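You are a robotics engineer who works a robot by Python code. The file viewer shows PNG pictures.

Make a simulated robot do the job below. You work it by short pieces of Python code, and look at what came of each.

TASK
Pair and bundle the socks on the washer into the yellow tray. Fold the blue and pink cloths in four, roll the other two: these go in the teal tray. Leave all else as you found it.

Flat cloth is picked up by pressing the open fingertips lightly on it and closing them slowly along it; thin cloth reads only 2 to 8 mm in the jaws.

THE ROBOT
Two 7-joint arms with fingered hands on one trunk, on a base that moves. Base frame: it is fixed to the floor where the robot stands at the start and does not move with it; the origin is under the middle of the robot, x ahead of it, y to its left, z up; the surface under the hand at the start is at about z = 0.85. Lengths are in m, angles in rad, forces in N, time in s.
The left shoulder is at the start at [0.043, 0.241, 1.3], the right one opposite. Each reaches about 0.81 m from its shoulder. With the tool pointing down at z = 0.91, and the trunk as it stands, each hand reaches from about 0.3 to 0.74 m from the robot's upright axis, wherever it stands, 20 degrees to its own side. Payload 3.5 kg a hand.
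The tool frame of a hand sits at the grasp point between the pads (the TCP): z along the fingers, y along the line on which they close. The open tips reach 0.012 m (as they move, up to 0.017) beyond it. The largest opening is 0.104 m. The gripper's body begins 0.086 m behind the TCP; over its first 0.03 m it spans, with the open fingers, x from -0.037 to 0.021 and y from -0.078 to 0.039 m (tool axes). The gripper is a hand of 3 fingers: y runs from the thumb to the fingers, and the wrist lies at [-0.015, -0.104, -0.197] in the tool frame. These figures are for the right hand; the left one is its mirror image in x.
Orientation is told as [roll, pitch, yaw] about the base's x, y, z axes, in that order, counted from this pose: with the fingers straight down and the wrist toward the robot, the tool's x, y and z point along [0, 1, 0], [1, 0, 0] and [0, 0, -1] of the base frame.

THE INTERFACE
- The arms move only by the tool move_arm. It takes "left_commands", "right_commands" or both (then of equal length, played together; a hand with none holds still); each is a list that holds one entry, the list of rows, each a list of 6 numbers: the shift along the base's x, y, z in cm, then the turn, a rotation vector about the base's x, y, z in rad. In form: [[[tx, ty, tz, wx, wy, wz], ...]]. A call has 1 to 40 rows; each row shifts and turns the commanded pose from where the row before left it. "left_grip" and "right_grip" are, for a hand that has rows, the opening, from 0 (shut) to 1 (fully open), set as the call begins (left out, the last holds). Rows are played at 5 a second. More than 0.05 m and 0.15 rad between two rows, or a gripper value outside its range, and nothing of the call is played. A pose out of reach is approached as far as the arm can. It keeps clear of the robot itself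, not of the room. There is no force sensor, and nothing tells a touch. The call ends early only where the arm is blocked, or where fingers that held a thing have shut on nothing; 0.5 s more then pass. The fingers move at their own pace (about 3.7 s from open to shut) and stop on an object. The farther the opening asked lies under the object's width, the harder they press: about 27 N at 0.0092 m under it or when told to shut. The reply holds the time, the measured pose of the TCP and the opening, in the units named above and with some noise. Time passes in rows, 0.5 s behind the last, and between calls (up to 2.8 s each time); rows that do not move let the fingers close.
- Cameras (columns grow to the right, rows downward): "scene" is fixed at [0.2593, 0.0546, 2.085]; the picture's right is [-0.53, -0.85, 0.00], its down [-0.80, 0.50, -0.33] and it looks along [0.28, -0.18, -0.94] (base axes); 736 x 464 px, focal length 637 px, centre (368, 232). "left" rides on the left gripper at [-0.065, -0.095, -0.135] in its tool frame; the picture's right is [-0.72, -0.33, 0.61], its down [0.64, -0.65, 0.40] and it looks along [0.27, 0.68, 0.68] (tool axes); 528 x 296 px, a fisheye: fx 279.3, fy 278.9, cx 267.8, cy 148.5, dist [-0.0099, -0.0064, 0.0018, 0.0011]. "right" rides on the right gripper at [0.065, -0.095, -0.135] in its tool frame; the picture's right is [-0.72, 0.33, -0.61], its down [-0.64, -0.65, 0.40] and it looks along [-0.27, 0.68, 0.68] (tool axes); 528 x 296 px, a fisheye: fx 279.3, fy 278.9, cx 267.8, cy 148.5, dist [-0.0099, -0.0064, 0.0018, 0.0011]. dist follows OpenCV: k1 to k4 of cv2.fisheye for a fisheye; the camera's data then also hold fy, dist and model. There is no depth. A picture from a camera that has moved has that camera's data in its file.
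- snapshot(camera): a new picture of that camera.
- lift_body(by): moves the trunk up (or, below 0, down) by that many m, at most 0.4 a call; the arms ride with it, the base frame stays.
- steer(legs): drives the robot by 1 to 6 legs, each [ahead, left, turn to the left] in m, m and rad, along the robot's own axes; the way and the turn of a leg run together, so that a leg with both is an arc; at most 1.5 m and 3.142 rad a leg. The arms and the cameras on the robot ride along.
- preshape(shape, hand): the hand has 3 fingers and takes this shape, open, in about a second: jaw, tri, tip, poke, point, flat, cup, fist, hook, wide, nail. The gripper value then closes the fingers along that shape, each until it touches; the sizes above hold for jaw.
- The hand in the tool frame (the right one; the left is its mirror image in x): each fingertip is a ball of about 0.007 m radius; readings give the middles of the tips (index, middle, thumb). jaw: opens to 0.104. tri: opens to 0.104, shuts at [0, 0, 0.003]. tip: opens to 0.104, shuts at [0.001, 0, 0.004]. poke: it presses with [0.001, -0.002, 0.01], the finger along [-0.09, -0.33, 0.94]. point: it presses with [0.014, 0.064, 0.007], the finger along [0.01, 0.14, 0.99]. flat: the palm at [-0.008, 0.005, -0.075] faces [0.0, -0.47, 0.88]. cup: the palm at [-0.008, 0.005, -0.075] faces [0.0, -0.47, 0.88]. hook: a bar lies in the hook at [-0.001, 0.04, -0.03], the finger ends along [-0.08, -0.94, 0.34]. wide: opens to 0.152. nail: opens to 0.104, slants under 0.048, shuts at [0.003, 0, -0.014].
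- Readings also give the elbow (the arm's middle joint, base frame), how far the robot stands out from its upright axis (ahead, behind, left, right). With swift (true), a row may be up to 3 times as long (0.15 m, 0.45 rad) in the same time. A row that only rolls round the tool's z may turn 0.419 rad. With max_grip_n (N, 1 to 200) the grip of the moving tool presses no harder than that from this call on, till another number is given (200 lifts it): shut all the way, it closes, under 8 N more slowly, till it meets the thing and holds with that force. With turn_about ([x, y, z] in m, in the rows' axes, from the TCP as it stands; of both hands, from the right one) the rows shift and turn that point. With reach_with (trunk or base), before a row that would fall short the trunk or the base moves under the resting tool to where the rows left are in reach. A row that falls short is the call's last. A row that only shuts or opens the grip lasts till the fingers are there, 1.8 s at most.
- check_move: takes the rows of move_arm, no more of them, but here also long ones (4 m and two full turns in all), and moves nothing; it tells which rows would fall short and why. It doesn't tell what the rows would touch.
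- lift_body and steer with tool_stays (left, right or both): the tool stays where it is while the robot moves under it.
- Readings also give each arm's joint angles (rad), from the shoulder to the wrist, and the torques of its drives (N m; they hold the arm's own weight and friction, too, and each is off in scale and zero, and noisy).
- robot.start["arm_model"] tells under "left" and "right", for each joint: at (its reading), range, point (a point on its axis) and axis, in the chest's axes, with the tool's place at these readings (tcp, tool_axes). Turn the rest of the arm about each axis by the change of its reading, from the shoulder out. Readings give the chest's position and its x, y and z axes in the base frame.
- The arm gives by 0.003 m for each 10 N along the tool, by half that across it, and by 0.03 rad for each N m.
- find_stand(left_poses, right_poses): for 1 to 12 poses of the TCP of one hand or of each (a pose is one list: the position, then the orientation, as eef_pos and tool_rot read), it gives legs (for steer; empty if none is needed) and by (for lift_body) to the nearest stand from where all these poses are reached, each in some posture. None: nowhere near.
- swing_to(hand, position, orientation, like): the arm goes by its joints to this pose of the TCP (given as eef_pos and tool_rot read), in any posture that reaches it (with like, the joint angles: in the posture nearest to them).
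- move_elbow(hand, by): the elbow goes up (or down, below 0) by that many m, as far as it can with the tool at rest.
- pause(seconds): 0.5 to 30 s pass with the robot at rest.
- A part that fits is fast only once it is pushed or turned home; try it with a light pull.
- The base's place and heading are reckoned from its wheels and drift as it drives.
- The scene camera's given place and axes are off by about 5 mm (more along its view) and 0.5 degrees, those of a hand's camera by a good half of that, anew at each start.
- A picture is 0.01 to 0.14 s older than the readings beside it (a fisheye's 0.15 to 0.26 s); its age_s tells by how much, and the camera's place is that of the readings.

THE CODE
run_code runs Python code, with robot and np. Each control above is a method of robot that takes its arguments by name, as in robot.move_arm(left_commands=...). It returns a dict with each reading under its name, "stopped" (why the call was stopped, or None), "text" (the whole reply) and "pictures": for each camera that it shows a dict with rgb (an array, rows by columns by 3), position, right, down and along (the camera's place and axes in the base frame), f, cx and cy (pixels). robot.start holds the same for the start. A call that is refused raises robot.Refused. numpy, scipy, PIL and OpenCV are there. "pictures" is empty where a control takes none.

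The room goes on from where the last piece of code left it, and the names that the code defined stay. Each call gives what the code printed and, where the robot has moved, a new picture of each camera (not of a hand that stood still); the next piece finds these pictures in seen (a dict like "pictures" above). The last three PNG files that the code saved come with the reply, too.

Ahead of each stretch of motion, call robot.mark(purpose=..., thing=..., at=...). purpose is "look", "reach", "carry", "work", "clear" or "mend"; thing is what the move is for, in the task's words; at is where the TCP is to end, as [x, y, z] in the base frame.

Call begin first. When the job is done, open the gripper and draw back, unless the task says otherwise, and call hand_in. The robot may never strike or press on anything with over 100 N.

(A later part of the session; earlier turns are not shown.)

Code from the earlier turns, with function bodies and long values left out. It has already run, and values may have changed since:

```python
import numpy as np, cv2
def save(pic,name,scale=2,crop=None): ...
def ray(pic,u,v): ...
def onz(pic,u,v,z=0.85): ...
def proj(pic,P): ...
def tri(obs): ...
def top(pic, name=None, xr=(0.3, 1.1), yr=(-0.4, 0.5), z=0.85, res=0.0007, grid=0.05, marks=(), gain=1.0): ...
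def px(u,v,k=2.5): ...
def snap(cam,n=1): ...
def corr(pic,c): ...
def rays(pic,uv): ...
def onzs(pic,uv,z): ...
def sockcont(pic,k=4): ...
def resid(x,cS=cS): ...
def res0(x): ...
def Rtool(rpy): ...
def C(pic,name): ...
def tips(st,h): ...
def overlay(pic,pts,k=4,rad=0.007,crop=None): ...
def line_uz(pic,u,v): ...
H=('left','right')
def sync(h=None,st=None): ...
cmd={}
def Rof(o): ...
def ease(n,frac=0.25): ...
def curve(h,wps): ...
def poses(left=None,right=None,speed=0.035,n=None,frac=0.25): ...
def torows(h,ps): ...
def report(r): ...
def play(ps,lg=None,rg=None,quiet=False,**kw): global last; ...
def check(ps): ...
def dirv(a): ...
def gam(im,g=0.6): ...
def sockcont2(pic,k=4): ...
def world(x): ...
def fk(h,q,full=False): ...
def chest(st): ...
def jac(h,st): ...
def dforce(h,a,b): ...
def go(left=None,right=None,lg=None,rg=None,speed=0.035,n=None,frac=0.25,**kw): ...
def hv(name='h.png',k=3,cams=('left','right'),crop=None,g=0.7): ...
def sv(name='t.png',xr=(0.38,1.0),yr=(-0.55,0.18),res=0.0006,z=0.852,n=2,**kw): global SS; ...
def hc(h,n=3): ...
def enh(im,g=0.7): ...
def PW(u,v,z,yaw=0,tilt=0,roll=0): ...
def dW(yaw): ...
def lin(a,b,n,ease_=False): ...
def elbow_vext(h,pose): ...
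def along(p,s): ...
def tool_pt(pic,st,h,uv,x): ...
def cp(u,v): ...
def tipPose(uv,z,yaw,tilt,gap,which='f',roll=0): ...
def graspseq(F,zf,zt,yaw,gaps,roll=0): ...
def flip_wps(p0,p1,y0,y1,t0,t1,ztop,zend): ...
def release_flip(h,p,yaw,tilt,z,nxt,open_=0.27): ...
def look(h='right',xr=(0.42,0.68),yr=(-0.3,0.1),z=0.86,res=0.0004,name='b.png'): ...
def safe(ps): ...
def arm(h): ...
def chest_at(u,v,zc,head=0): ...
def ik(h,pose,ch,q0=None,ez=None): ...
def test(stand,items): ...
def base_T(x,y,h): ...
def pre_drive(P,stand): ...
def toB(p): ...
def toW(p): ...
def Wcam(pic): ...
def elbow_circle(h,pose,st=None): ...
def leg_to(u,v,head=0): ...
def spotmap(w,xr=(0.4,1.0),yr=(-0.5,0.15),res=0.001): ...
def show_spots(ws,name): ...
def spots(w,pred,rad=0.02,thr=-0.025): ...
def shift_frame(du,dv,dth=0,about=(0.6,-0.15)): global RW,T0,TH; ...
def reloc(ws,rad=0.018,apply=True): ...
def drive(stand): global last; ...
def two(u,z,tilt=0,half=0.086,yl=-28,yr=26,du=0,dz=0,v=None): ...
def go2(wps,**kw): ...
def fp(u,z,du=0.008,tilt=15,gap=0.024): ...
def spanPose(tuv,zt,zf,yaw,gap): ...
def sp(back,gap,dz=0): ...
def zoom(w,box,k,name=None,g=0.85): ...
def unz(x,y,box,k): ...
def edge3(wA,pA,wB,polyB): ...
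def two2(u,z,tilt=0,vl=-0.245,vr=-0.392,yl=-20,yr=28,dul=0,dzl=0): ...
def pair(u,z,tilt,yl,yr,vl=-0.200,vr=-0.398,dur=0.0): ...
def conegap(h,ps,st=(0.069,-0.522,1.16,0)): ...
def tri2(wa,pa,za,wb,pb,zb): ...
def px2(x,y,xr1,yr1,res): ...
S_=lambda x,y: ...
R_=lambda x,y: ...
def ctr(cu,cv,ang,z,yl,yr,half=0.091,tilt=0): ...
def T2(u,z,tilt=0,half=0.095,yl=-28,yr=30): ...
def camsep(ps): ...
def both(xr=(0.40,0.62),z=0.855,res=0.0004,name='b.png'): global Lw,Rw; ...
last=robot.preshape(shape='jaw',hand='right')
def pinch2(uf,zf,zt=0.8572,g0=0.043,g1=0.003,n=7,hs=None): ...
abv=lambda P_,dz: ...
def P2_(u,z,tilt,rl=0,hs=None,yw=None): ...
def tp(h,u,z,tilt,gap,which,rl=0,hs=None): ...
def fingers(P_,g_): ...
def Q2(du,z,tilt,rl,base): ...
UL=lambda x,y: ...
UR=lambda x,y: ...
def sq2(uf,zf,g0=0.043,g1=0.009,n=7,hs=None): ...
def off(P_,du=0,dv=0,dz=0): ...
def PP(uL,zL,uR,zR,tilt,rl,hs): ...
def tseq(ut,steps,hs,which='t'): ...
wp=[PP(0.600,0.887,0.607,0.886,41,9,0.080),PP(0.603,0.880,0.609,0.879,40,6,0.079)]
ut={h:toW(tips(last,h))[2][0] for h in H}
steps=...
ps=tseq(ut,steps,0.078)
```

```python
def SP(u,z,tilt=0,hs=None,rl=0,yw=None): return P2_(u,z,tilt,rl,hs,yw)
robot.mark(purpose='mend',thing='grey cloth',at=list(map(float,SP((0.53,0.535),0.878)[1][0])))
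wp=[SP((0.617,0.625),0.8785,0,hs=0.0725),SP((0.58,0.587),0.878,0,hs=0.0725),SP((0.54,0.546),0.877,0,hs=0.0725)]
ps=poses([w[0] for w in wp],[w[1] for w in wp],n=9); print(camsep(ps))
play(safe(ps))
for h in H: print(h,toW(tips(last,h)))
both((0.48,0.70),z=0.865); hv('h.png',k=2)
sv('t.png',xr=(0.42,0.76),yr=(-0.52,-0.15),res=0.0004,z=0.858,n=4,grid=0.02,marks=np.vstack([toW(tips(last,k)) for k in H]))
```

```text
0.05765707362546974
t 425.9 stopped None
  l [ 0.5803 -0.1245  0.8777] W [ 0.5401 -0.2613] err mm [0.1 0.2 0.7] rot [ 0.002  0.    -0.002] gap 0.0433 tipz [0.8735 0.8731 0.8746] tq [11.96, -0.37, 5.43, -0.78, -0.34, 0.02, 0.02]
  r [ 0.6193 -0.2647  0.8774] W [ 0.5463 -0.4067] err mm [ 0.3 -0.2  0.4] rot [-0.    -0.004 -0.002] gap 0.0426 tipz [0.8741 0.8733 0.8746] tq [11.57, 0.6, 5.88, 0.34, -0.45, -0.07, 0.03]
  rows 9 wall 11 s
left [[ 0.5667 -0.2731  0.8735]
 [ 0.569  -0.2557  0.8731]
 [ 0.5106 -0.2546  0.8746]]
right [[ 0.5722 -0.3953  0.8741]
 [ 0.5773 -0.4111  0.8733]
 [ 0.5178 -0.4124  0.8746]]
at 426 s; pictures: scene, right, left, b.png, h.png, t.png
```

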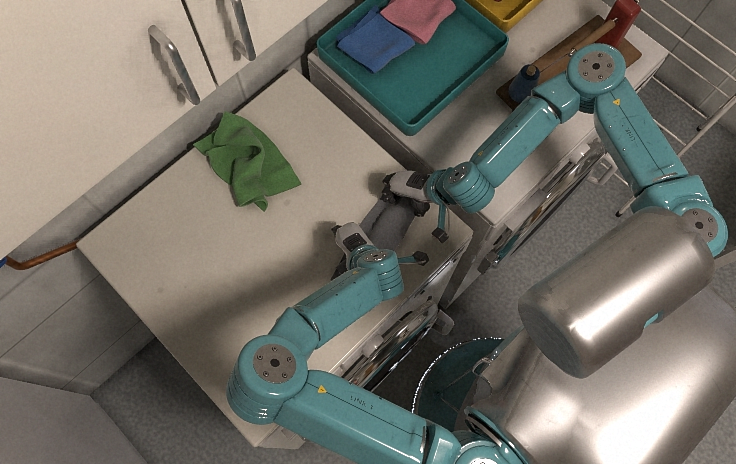

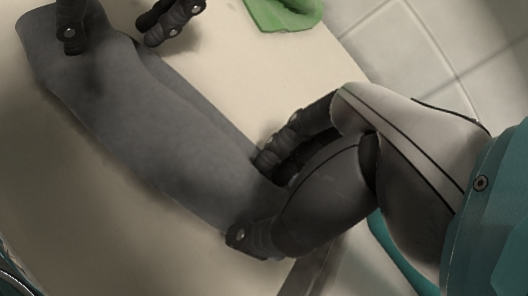

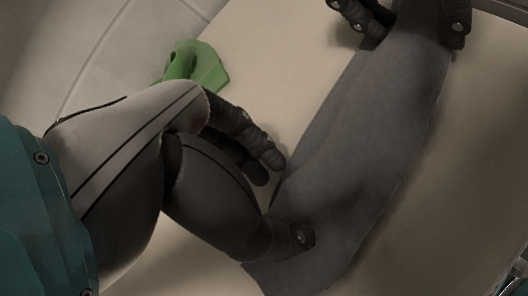

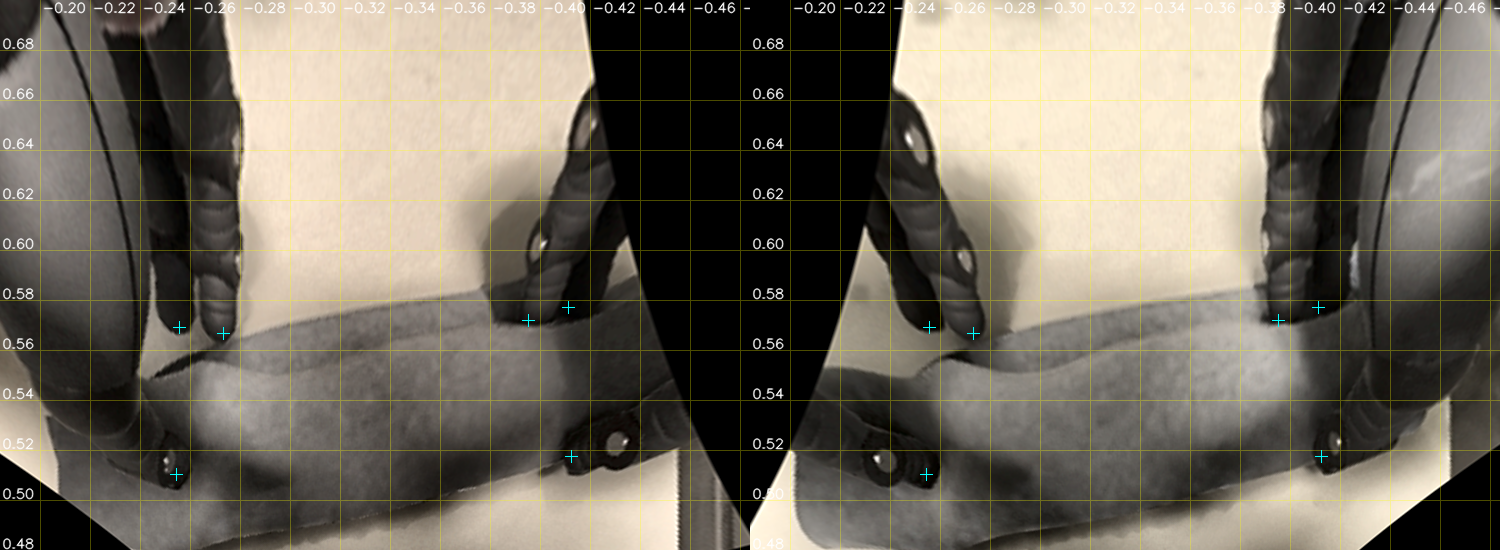

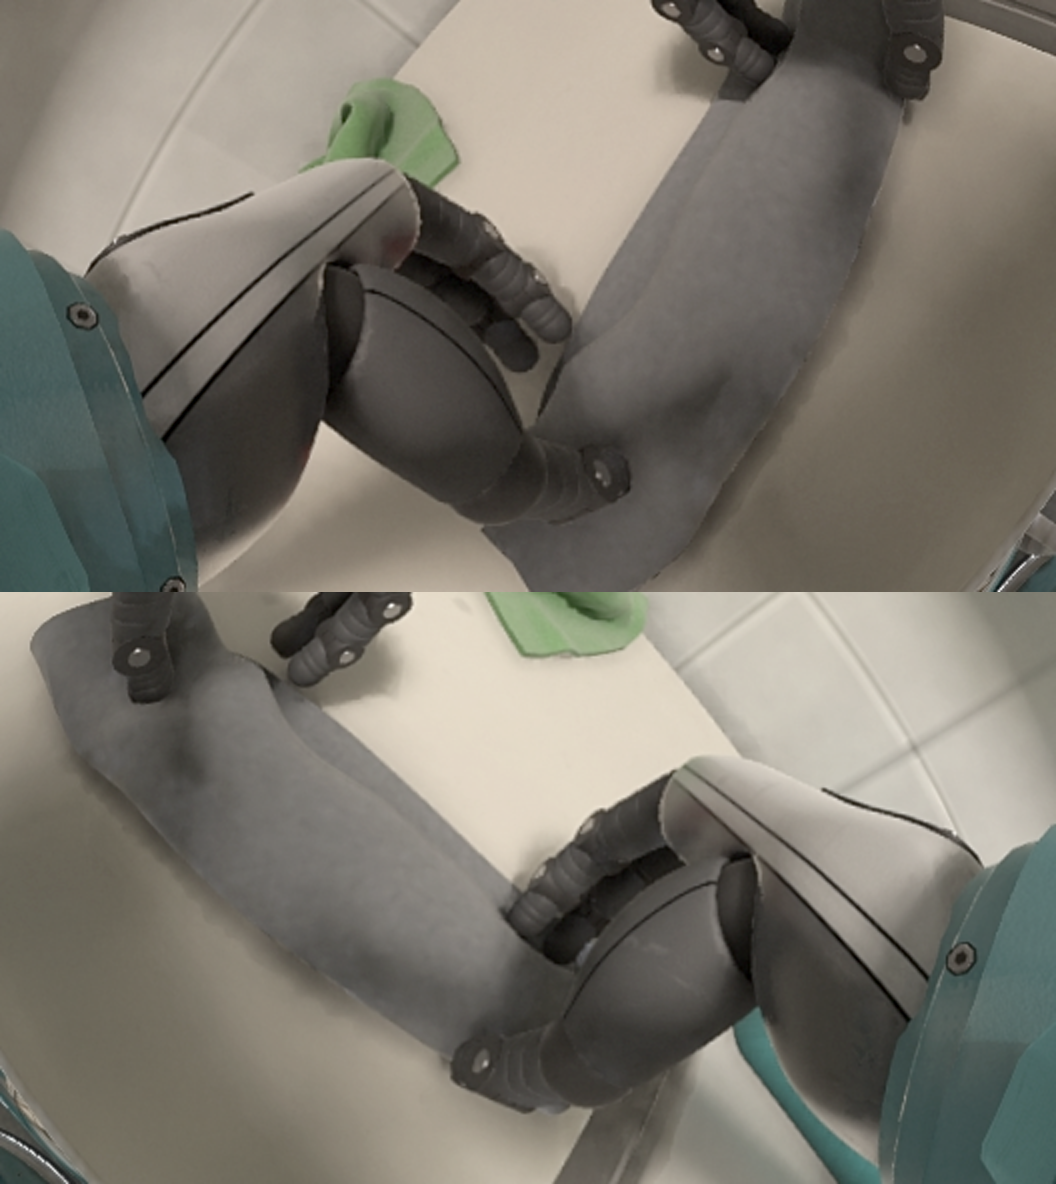

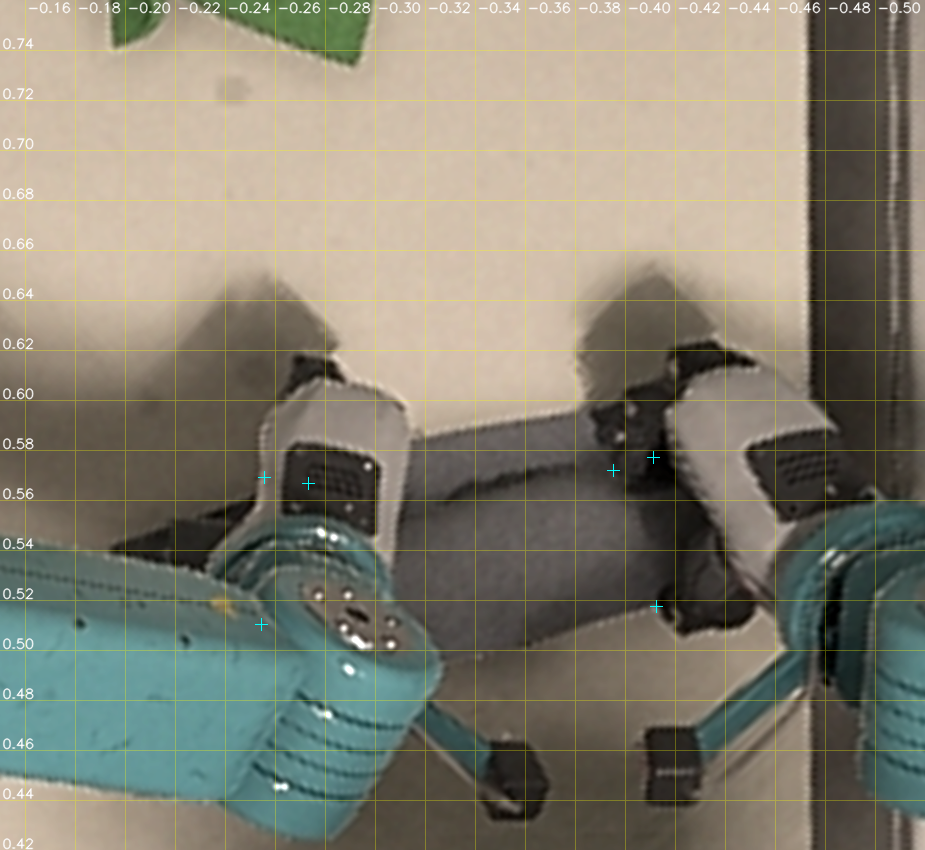

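```python
PL=PW(0.572,-0.283,0.905,-12,10,-10); PR=PW(0.588,-0.405,0.905,12,10,10)
robot.mark(purpose='mend',thing='grey cloth',at=list(map(float,PR[0])))
ps=poses([off(cmd['left'],0.004,0,0.018),PL],[off(cmd['right'],0.006,0,0.018),PR],n=7); print(camsep(ps))
play(safe(ps),lg=0.415,rg=0.415)
both((0.45,0.65),z=0.86); hv('h.png',k=2)
sv('t.png',xr=(0.42,0.76),yr=(-0.52,-0.15),res=0.0004,z=0.858,n=4,grid=0.02,marks=np.vstack([toW(tips(last,k)) for k in H]))
```

```text
0.058024495908363054
t 427.8 stopped None
  l [ 0.6167 -0.1388  0.905 ] W [ 0.5723 -0.2835] err mm [ 0.4 -0.4 -0. ] rot [ 0.     0.001 -0.003] gap 0.0433 tipz [0.8969 0.8938 0.9072] tq [13.99, 0.42, 6.38, -1.45, -0.44, 0.17, 0.08]
  r [ 0.6597 -0.2537  0.9054] W [ 0.5881 -0.4052] err mm [ 0.2 -0.2  0.4] rot [-0.001 -0.002  0.004] gap 0.0426 tipz [0.8983 0.8945 0.9078] tq [12.21, 0.35, 6.19, -0.34, -0.36, 0.16, 0.04]
  rows 7 wall 5 s
at 428 s; pictures: scene, right, left, b.png, h.png, t.png
```

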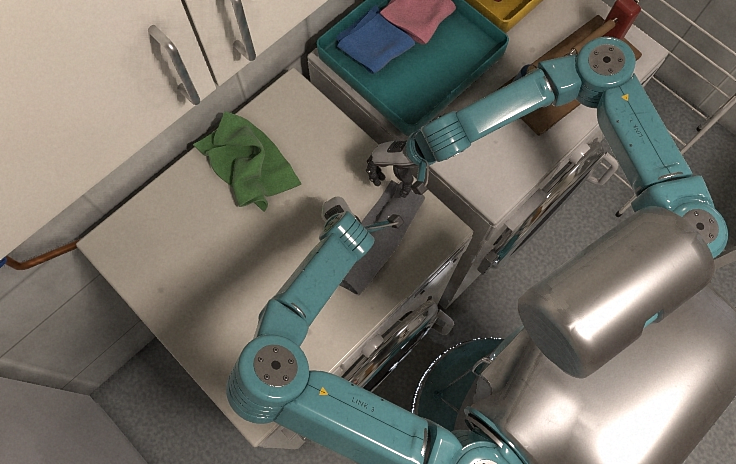

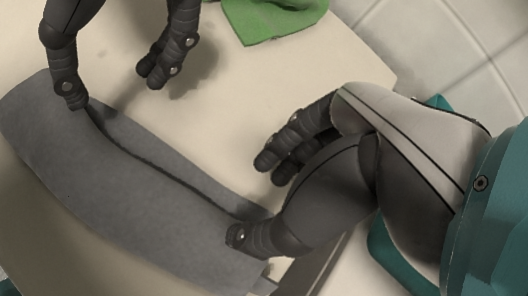

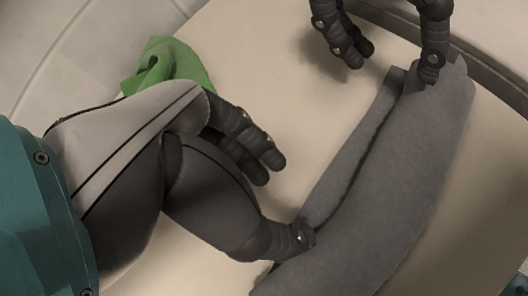

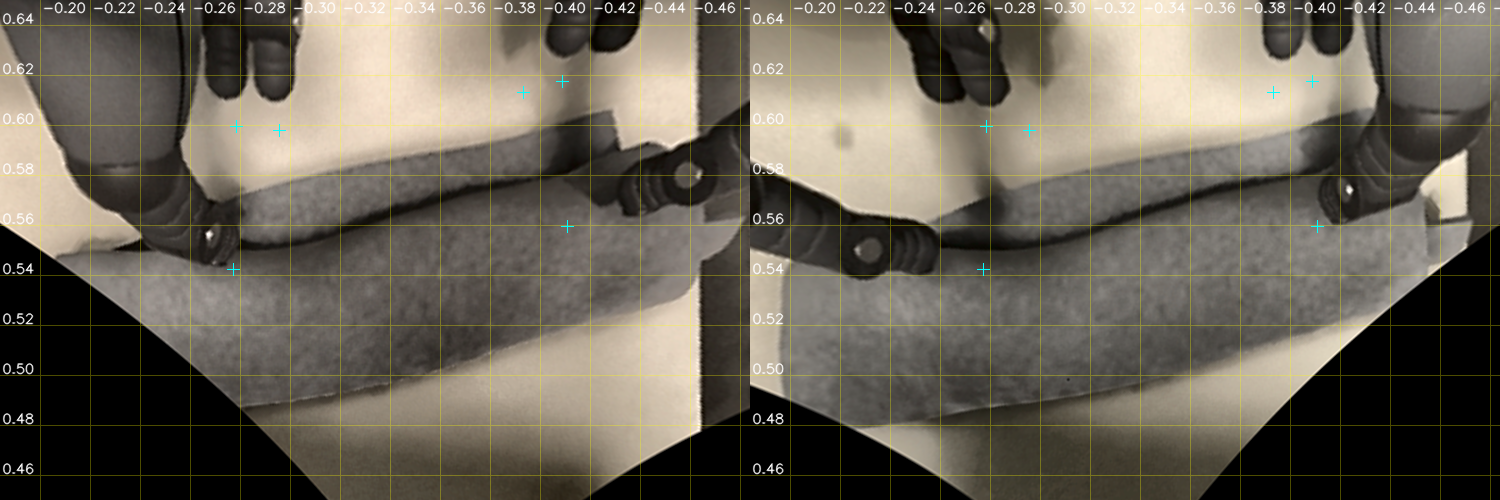

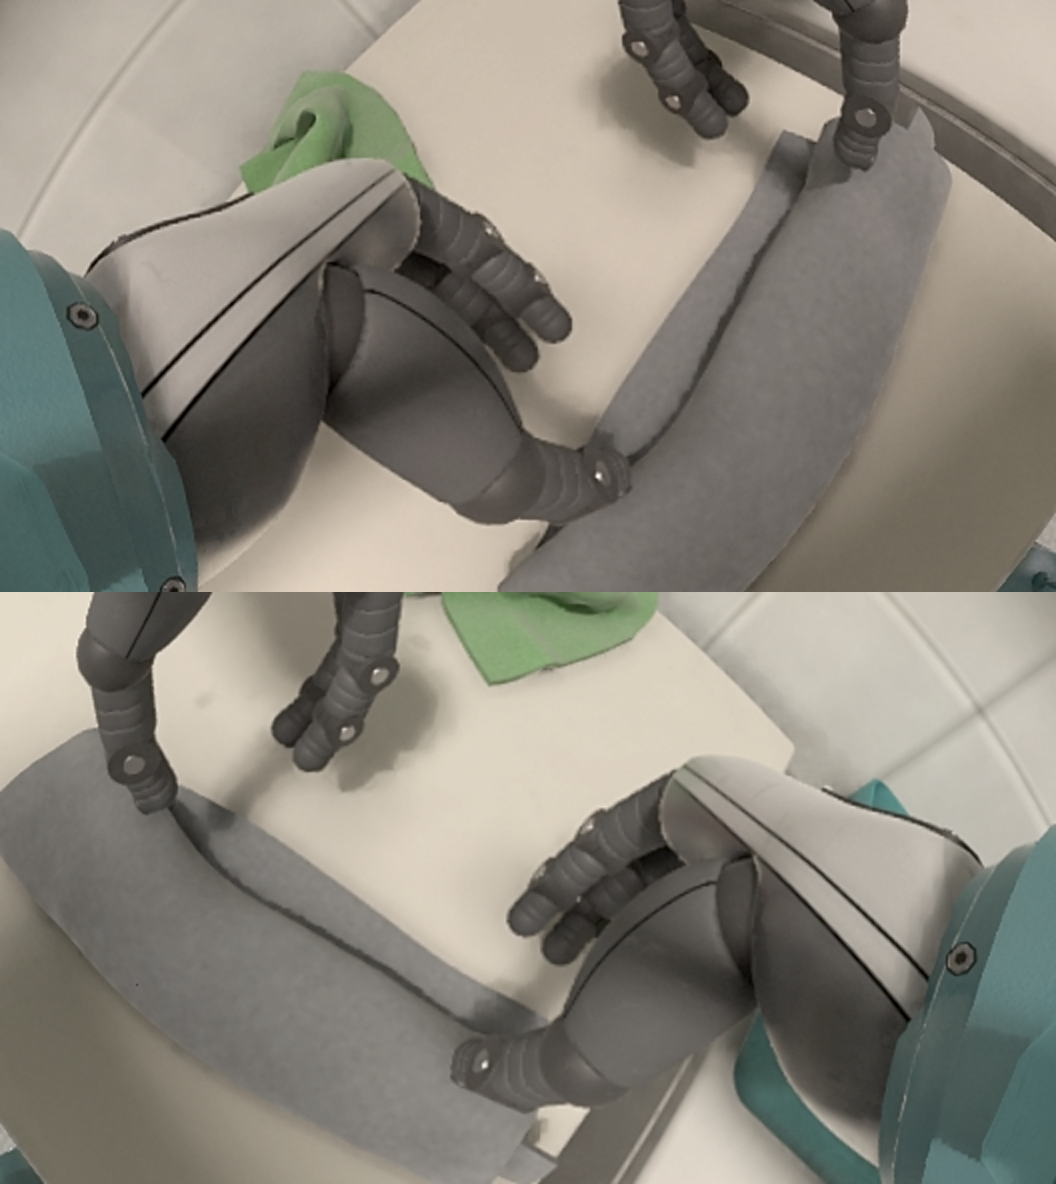

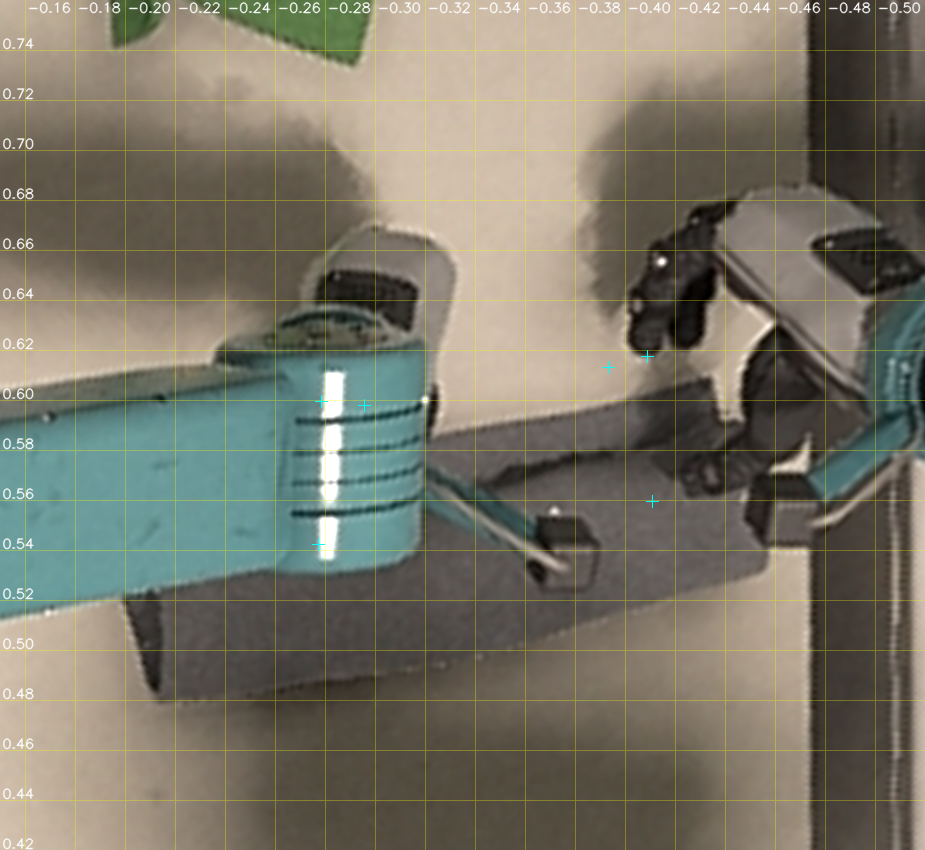

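```python
def thumbseq(T,zt,zf,yaw,gaps,roll=0):
    out=[]
    for g_ in gaps:
        t_=np.degrees(np.arcsin(np.clip((zt-zf)/(g_+0.014),-0.35,0.5)))
        out.append(tipPose(T,zt,yaw,t_,g_,'t',roll=roll))
    return out
gaps=np.linspace(0.043,0.003,8)
sq={'left':thumbseq((0.556,-0.283),0.8598,0.8570,-10,gaps),'right':thumbseq((0.581,-0.408),0.8598,0.8570,21,gaps)}
robot.mark(purpose='mend',thing='grey cloth',at=list(map(float,sq['right'][0][0])))
ps=poses(*[[off(sq[h][0],0.007,0,0.018),off(sq[h][0],0.004,0,0.006),sq[h][0]] for h in H],n=7); print(camsep(ps),camsep(sq))
play(safe(ps))
for h in H: print(h,toW(tips(last,h)))
both((0.47,0.67),z=0.855); hv('h.png',k=2)
```

```text
0.035817485655333714 0.03581748565533369
t 429.7 stopped None
  l [ 0.63   -0.1404  0.8629] W [ 0.5849 -0.2881] err mm [0.7 0.  1. ] rot [ 0.003  0.    -0.005] gap 0.0433 tipz [0.8573 0.857  0.8613] tq [13.41, 0.54, 5.5, -0.79, -0.17, -0.04, 0.01]
  r [ 0.6779 -0.2419  0.8649] W [ 0.6085 -0.3978] err mm [0.8 0.1 3. ] rot [-0.003  0.     0.002] gap 0.0423 tipz [0.8601 0.8592 0.8631] tq [10.55, 0.39, 4.16, -0.02, 0.15, -0.13, -0.05]
  rows 7 wall 4 s
left [[ 0.6116 -0.2989  0.8573]
 [ 0.6134 -0.2815  0.857 ]
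 [ 0.555  -0.2823  0.8613]]
right [[ 0.6321 -0.3824  0.8601]
 [ 0.6395 -0.3972  0.8592]
 [ 0.5827 -0.4091  0.8631]]
at 430 s; pictures: scene, right, left, b.png, h.png
```

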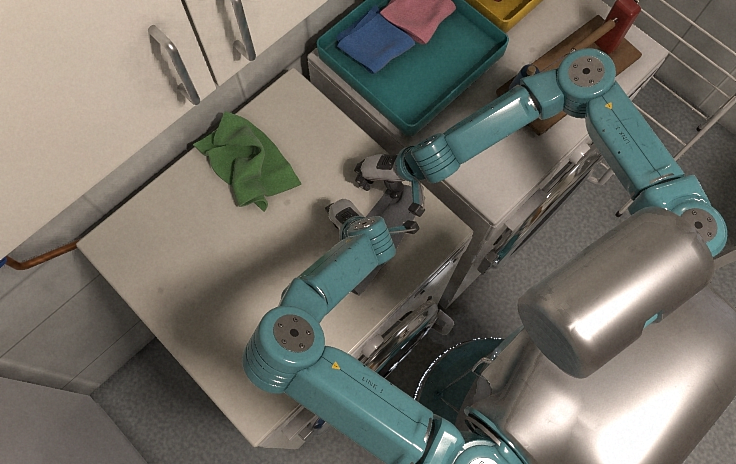

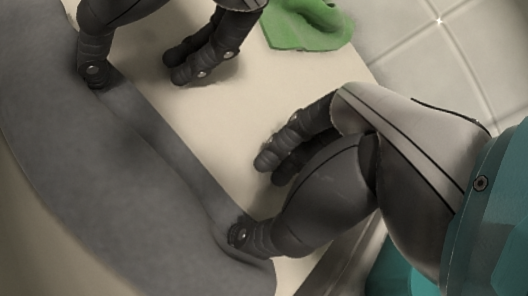

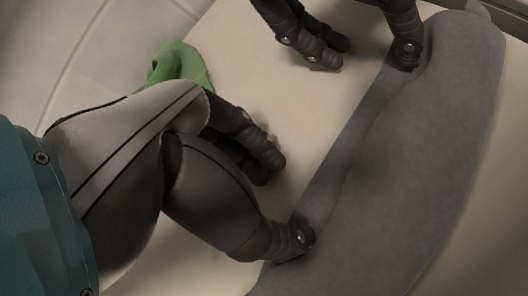

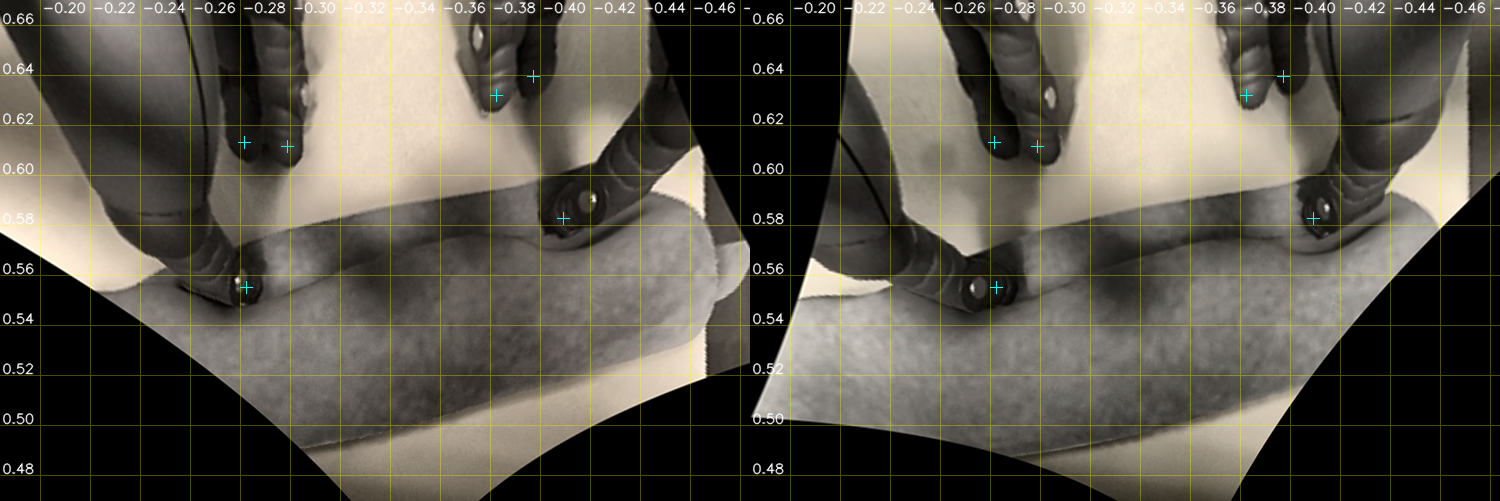

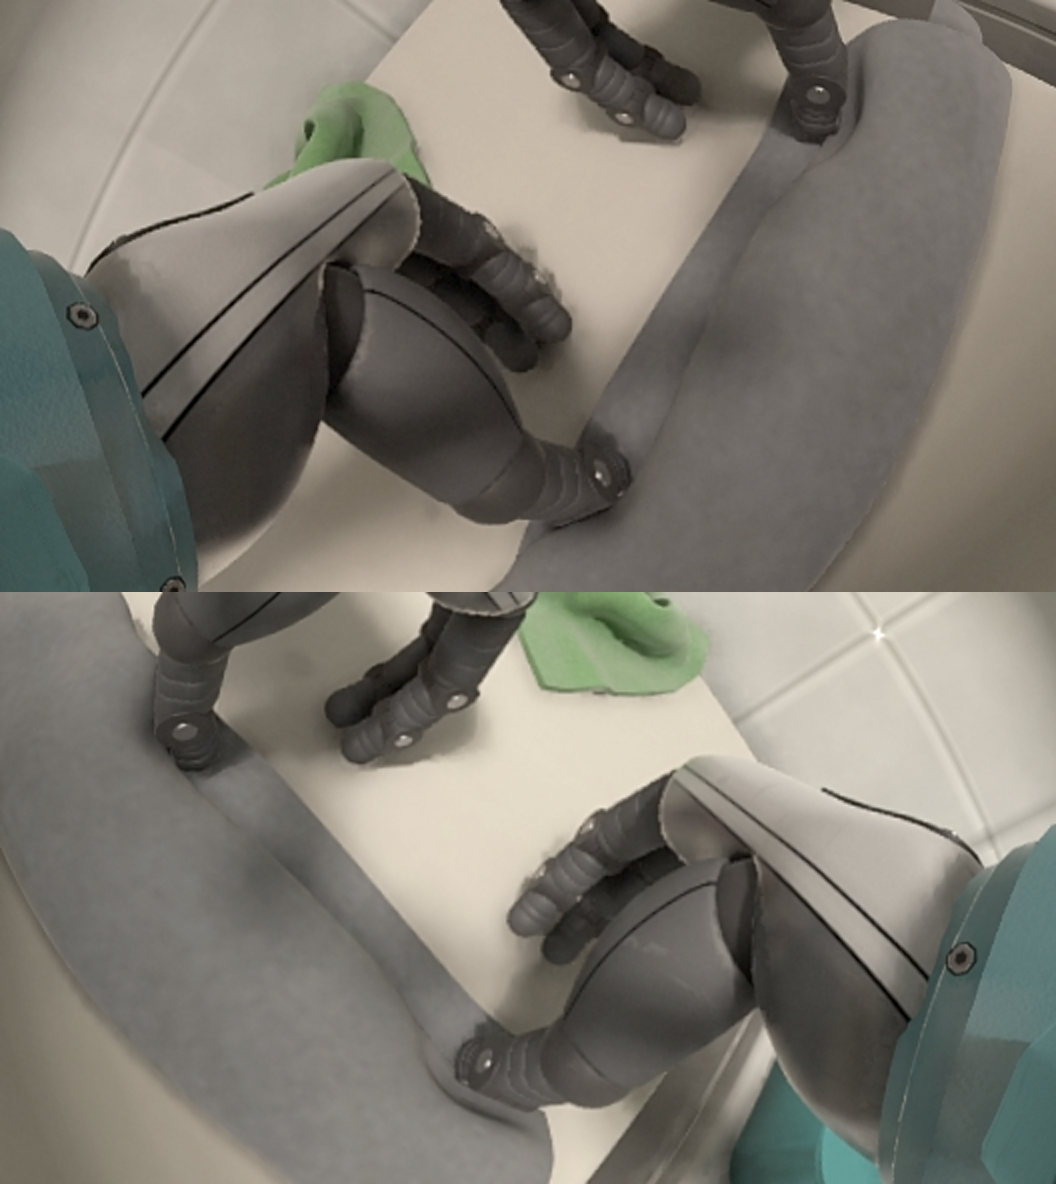

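```python
sq={'left':thumbseq((0.556,-0.283),0.8602,0.8567,-10,gaps),'right':thumbseq((0.581,-0.408),0.8618,0.8562,21,gaps)}
ps={h:sq[h][1:]+[sq[h][-1]]*2 for h in H}; print([round(camsep({h:[ps[h][i]] for h in H}),3) for i in range(9)])
play(safe(ps),lg=0,rg=0,max_grip_n=14)
for h in H: print(h,toW(tips(last,h)),last[h+'_fingertips'])
both((0.47,0.67),z=0.855); hv('h.png',k=2)
```

```text
[np.float64(0.037), np.float64(0.038), np.float64(0.039), np.float64(0.04), np.float64(0.04), np.float64(0.041), np.float64(0.042), np.float64(0.042), np.float64(0.042)]
t 432.1 stopped None
  l [ 0.6094 -0.142   0.8632] W [ 0.5645 -0.285 ] err mm [-0.3 -0.5  1.3] rot [-0.002  0.002 -0.002] gap 0.0 tipz [0.8591 0.8574 0.8595] tq [12.69, 0.32, 4.78, -1.18, 0.0, -0.11, -0.07]
  r [ 0.6608 -0.2535  0.8627] W [ 0.5892 -0.4052] err mm [-0.2 -0.6  0.4] rot [0.001 0.002 0.004] gap 0.0 tipz [0.8583 0.8576 0.8615] tq [13.61, 0.24, 5.66, -0.73, -0.19, 0.05, -0.02]
  rows 9 wall 12 s
left [[ 0.5647 -0.2913  0.8591]
 [ 0.5667 -0.2752  0.8574]
 [ 0.5563 -0.2838  0.8595]] [[-0.0062, 0.0022, 0.0037], [0.01, 0.0017, 0.0055], [-0.0002, -0.0073, 0.0053]]
right [[ 0.5876 -0.4002  0.8583]
 [ 0.5912 -0.4157  0.8576]
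 [ 0.5823 -0.4098  0.8615]] [[0.0053, 0.0017, 0.0041], [-0.0105, -0.0002, 0.0055], [-0.0017, -0.0073, 0.0038]]
at 433 s; pictures: scene, right, left, b.png, h.png
```

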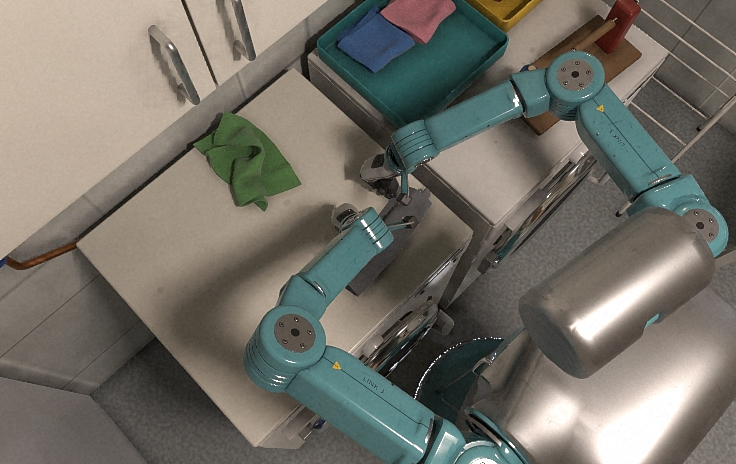

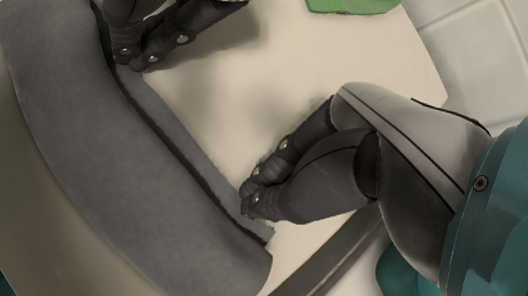

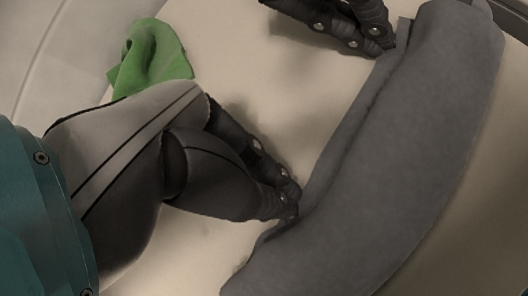

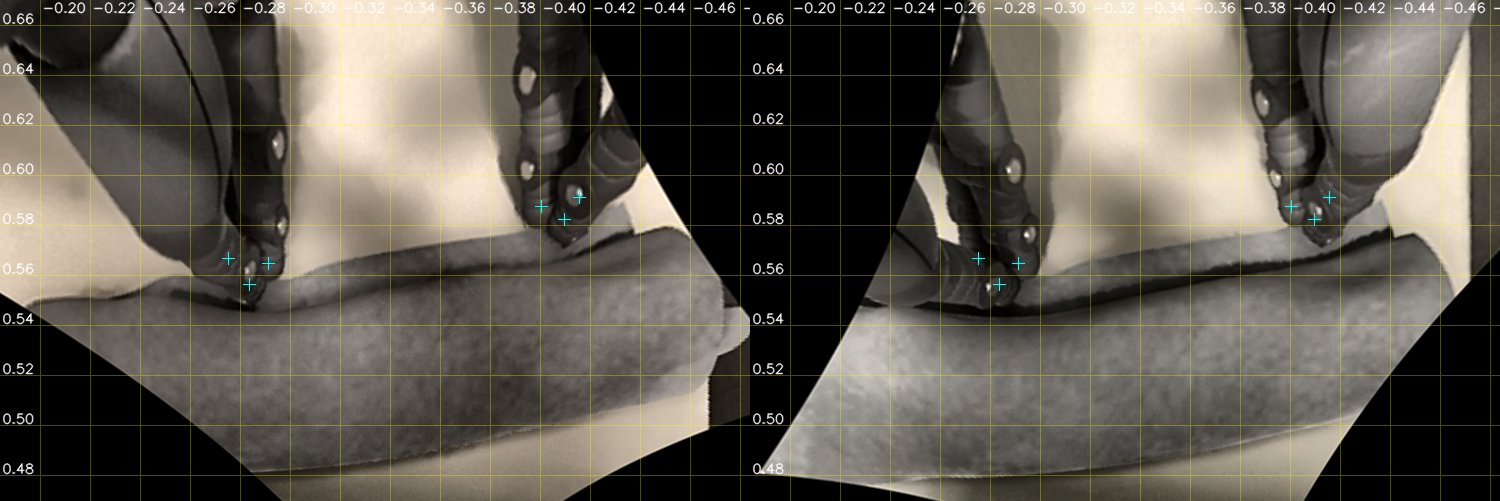

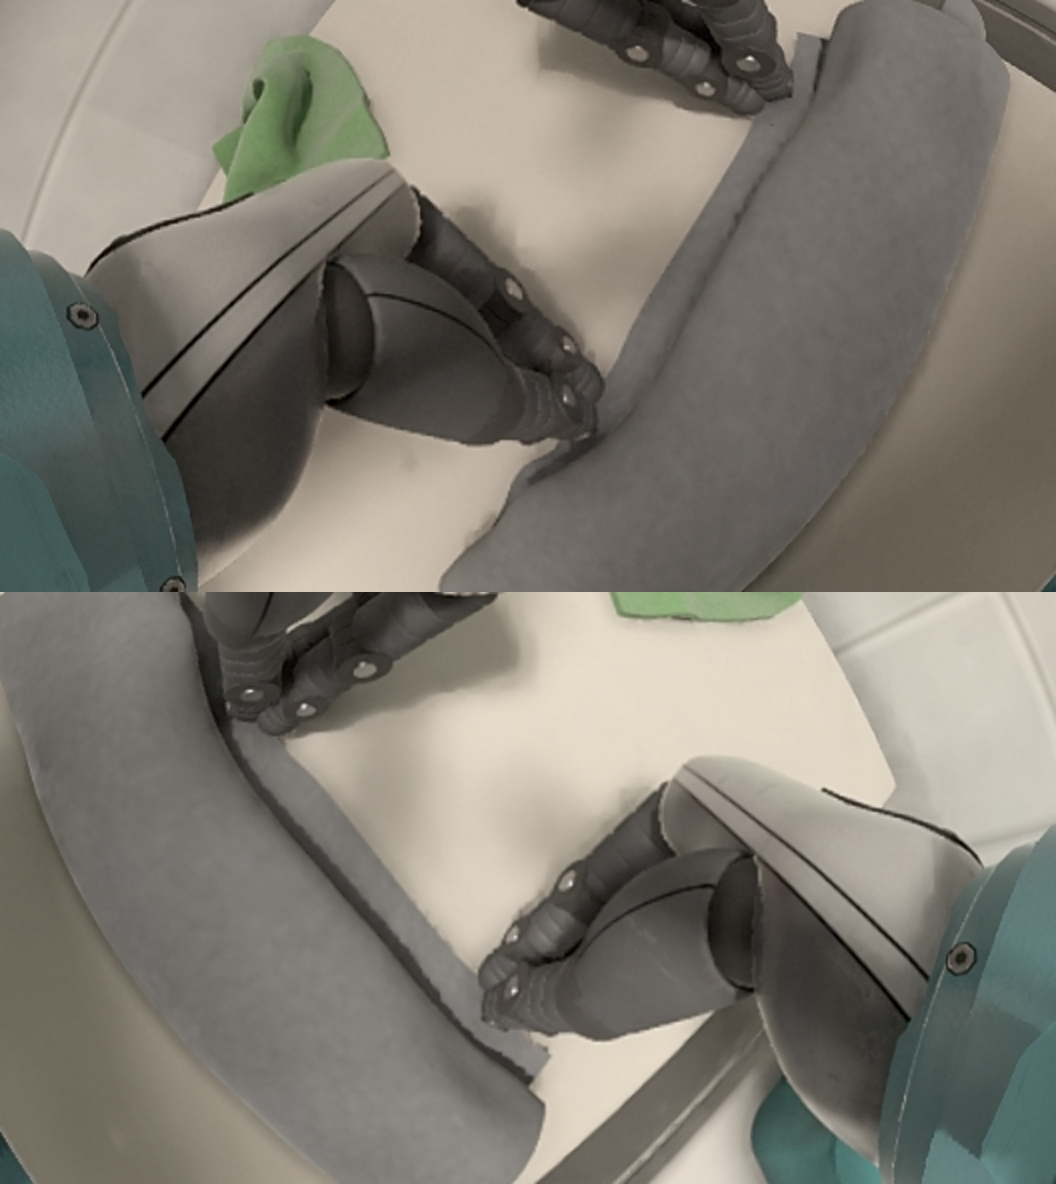

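```python
FL=np.array([0.553,-0.288]); FR=np.array([0.575,-0.402])
def fp(F,zf,yaw,tilt,gap): return tipPose(F,zf,yaw,tilt,gap,'f')
aL=fp(FL,0.8595,-10,18,-0.009); aR=fp(FR,0.8595,21,18,-0.009)
print(toW(aL[0]),toW(aR[0]))
ps=poses([off(cmd['left'],0,0,0.014),off(aL,0,0,0.020),aL],[off(cmd['right'],0,0,0.014),off(aR,0,0,0.020),aR],n=8); print(camsep(ps))
# camera clearance: roll the hands outward a little
aL=tipPose(FL,0.8600,-12,16,-0.009,'f',roll=-5); aR=tipPose(FR,0.8600,22,16,-0.009,'f',roll=5)
ps=poses([off(cmd['left'],0,0,0.014),off(aL,0,0,0.020),aL],[off(cmd['right'],0,0,0.014),off(aR,0,0,0.020),aR],n=8); print(camsep(ps))
robot.mark(purpose='mend',thing='grey cloth',at=list(map(float,aR[0])))
assert camsep(ps)>0.036
play(safe(ps))
for h in H: print(h,toW(tips(last,h)))
both((0.47,0.67),z=0.855); hv('h.png',k=2)
```

```text
[ 0.5517 -0.2878  0.8636] [ 0.5738 -0.4025  0.8636]
0.02023156363937631
0.042224749977714346
t 434.7 stopped None
  l [ 0.5979 -0.1477  0.865 ] W [ 0.552  -0.2879] err mm [ 0.4 -0.4  1. ] rot [ 0.001 -0.002  0.003] gap 0.0 tipz [0.8631 0.8603 0.8626] tq [12.3, -0.26, 5.05, -1.18, -0.23, 0.03, 0.04]
  r [ 0.6455 -0.2551  0.8651] W [ 0.574  -0.4033] err mm [ 0.3 -0.4  1.1] rot [-0.001 -0.004  0.004] gap 0.0 tipz [0.8607 0.8604 0.8647] tq [11.96, -0.18, 5.61, -0.87, -0.1, 0.03, -0.07]
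  rows 8 wall 8 s
left [[ 0.5494 -0.2968  0.8631]
 [ 0.5543 -0.2777  0.8603]
 [ 0.5502 -0.2867  0.8626]]
right [[ 0.5734 -0.3993  0.8607]
 [ 0.5768 -0.4138  0.8604]
 [ 0.5707 -0.4072  0.8647]]
at 435 s; pictures: scene, right, left, b.png, h.png
```

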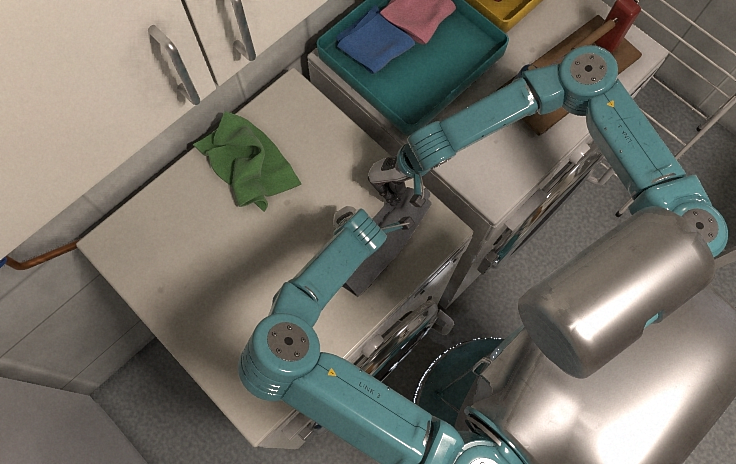

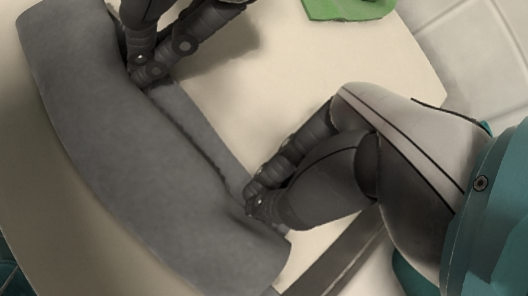

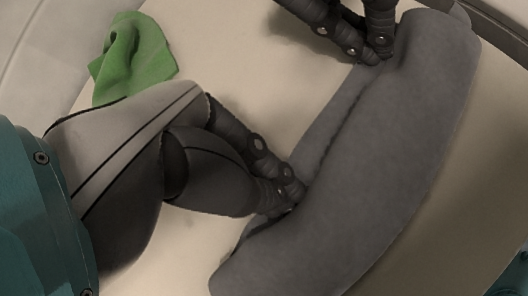

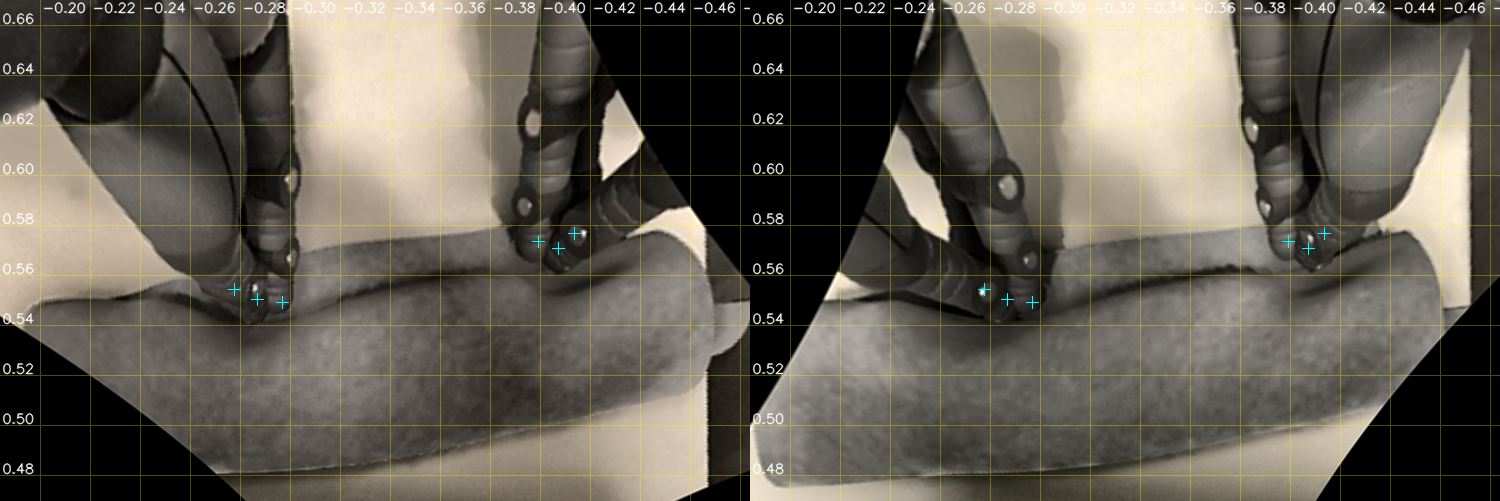

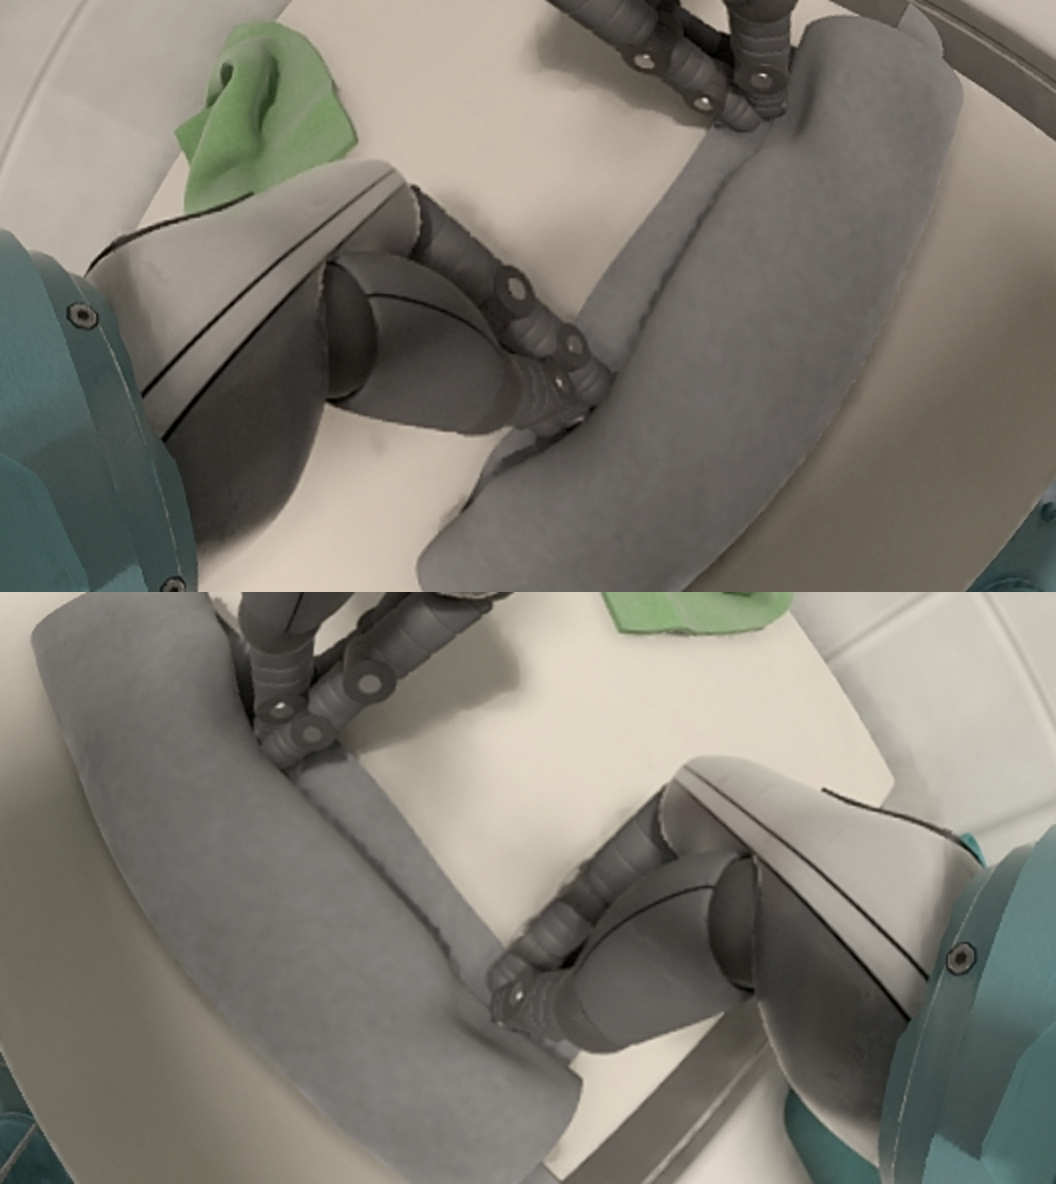

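```python
n_=19; gs=np.minimum(-0.006+0.0056*np.arange(1,n_+1),0.094)
ps={'left':[],'right':[]}
for i,g_ in enumerate(gs):
    f=(i+1)/n_; t_=min(16,np.degrees(np.arcsin(min(1,0.006/(g_+0.014)))))
    rl=5*max(0,1-f*2.5)
    ps['left'].append(tipPose(FL+np.array([0.125*f,0.004*f]),0.8592,-12,t_,g_,'f',roll=-rl))
    ps['right'].append(tipPose(FR+np.array([0.110*f,0.0]),0.8592,22-8*f,t_,g_,'f',roll=rl))
print(camsep(ps))
robot.mark(purpose='mend',thing='grey cloth',at=list(map(float,ps['right'][-1][0])))
play(safe(ps),lg=0.9,rg=0.9)
for h in H: print(h,toW(tips(last,h)))
both((0.47,0.72),z=0.855); hv('h.png',k=2)
sv('t.png',xr=(0.42,0.76),yr=(-0.52,-0.15),res=0.0004,z=0.858,n=4,grid=0.02,marks=np.vstack([toW(tips(last,k)) for k in H]))
```

```text
0.04481701992207963
t 439.4 stopped None
  l [ 0.6659 -0.1168  0.8671] W [ 0.6252 -0.2733] err mm [-0.1 -0.5  1.4] rot [ 0.005 -0.001 -0.004] gap 0.0869 tipz [0.8594 0.8605 0.866 ] tq [13.5, 0.8, 5.07, -1.87, -0.45, -0.07, 0.0]
  r [ 0.7056 -0.2533  0.8671] W [ 0.6329 -0.4152] err mm [ 0.1 -0.2  1.4] rot [ 0.006 -0.002 -0.   ] gap 0.0862 tipz [0.86   0.8607 0.8668] tq [12.52, -0.03, 5.29, -1.08, -0.25, -0.02, -0.05]
  rows 19 wall 21 s
left [[ 0.6755 -0.2899  0.8594]
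 [ 0.6744 -0.2723  0.8605]
 [ 0.5757 -0.2637  0.866 ]]
right [[ 0.6838 -0.3968  0.86  ]
 [ 0.6835 -0.4134  0.8607]
 [ 0.585  -0.4271  0.8668]]
at 439 s; pictures: scene, right, left, b.png, h.png, t.png
```

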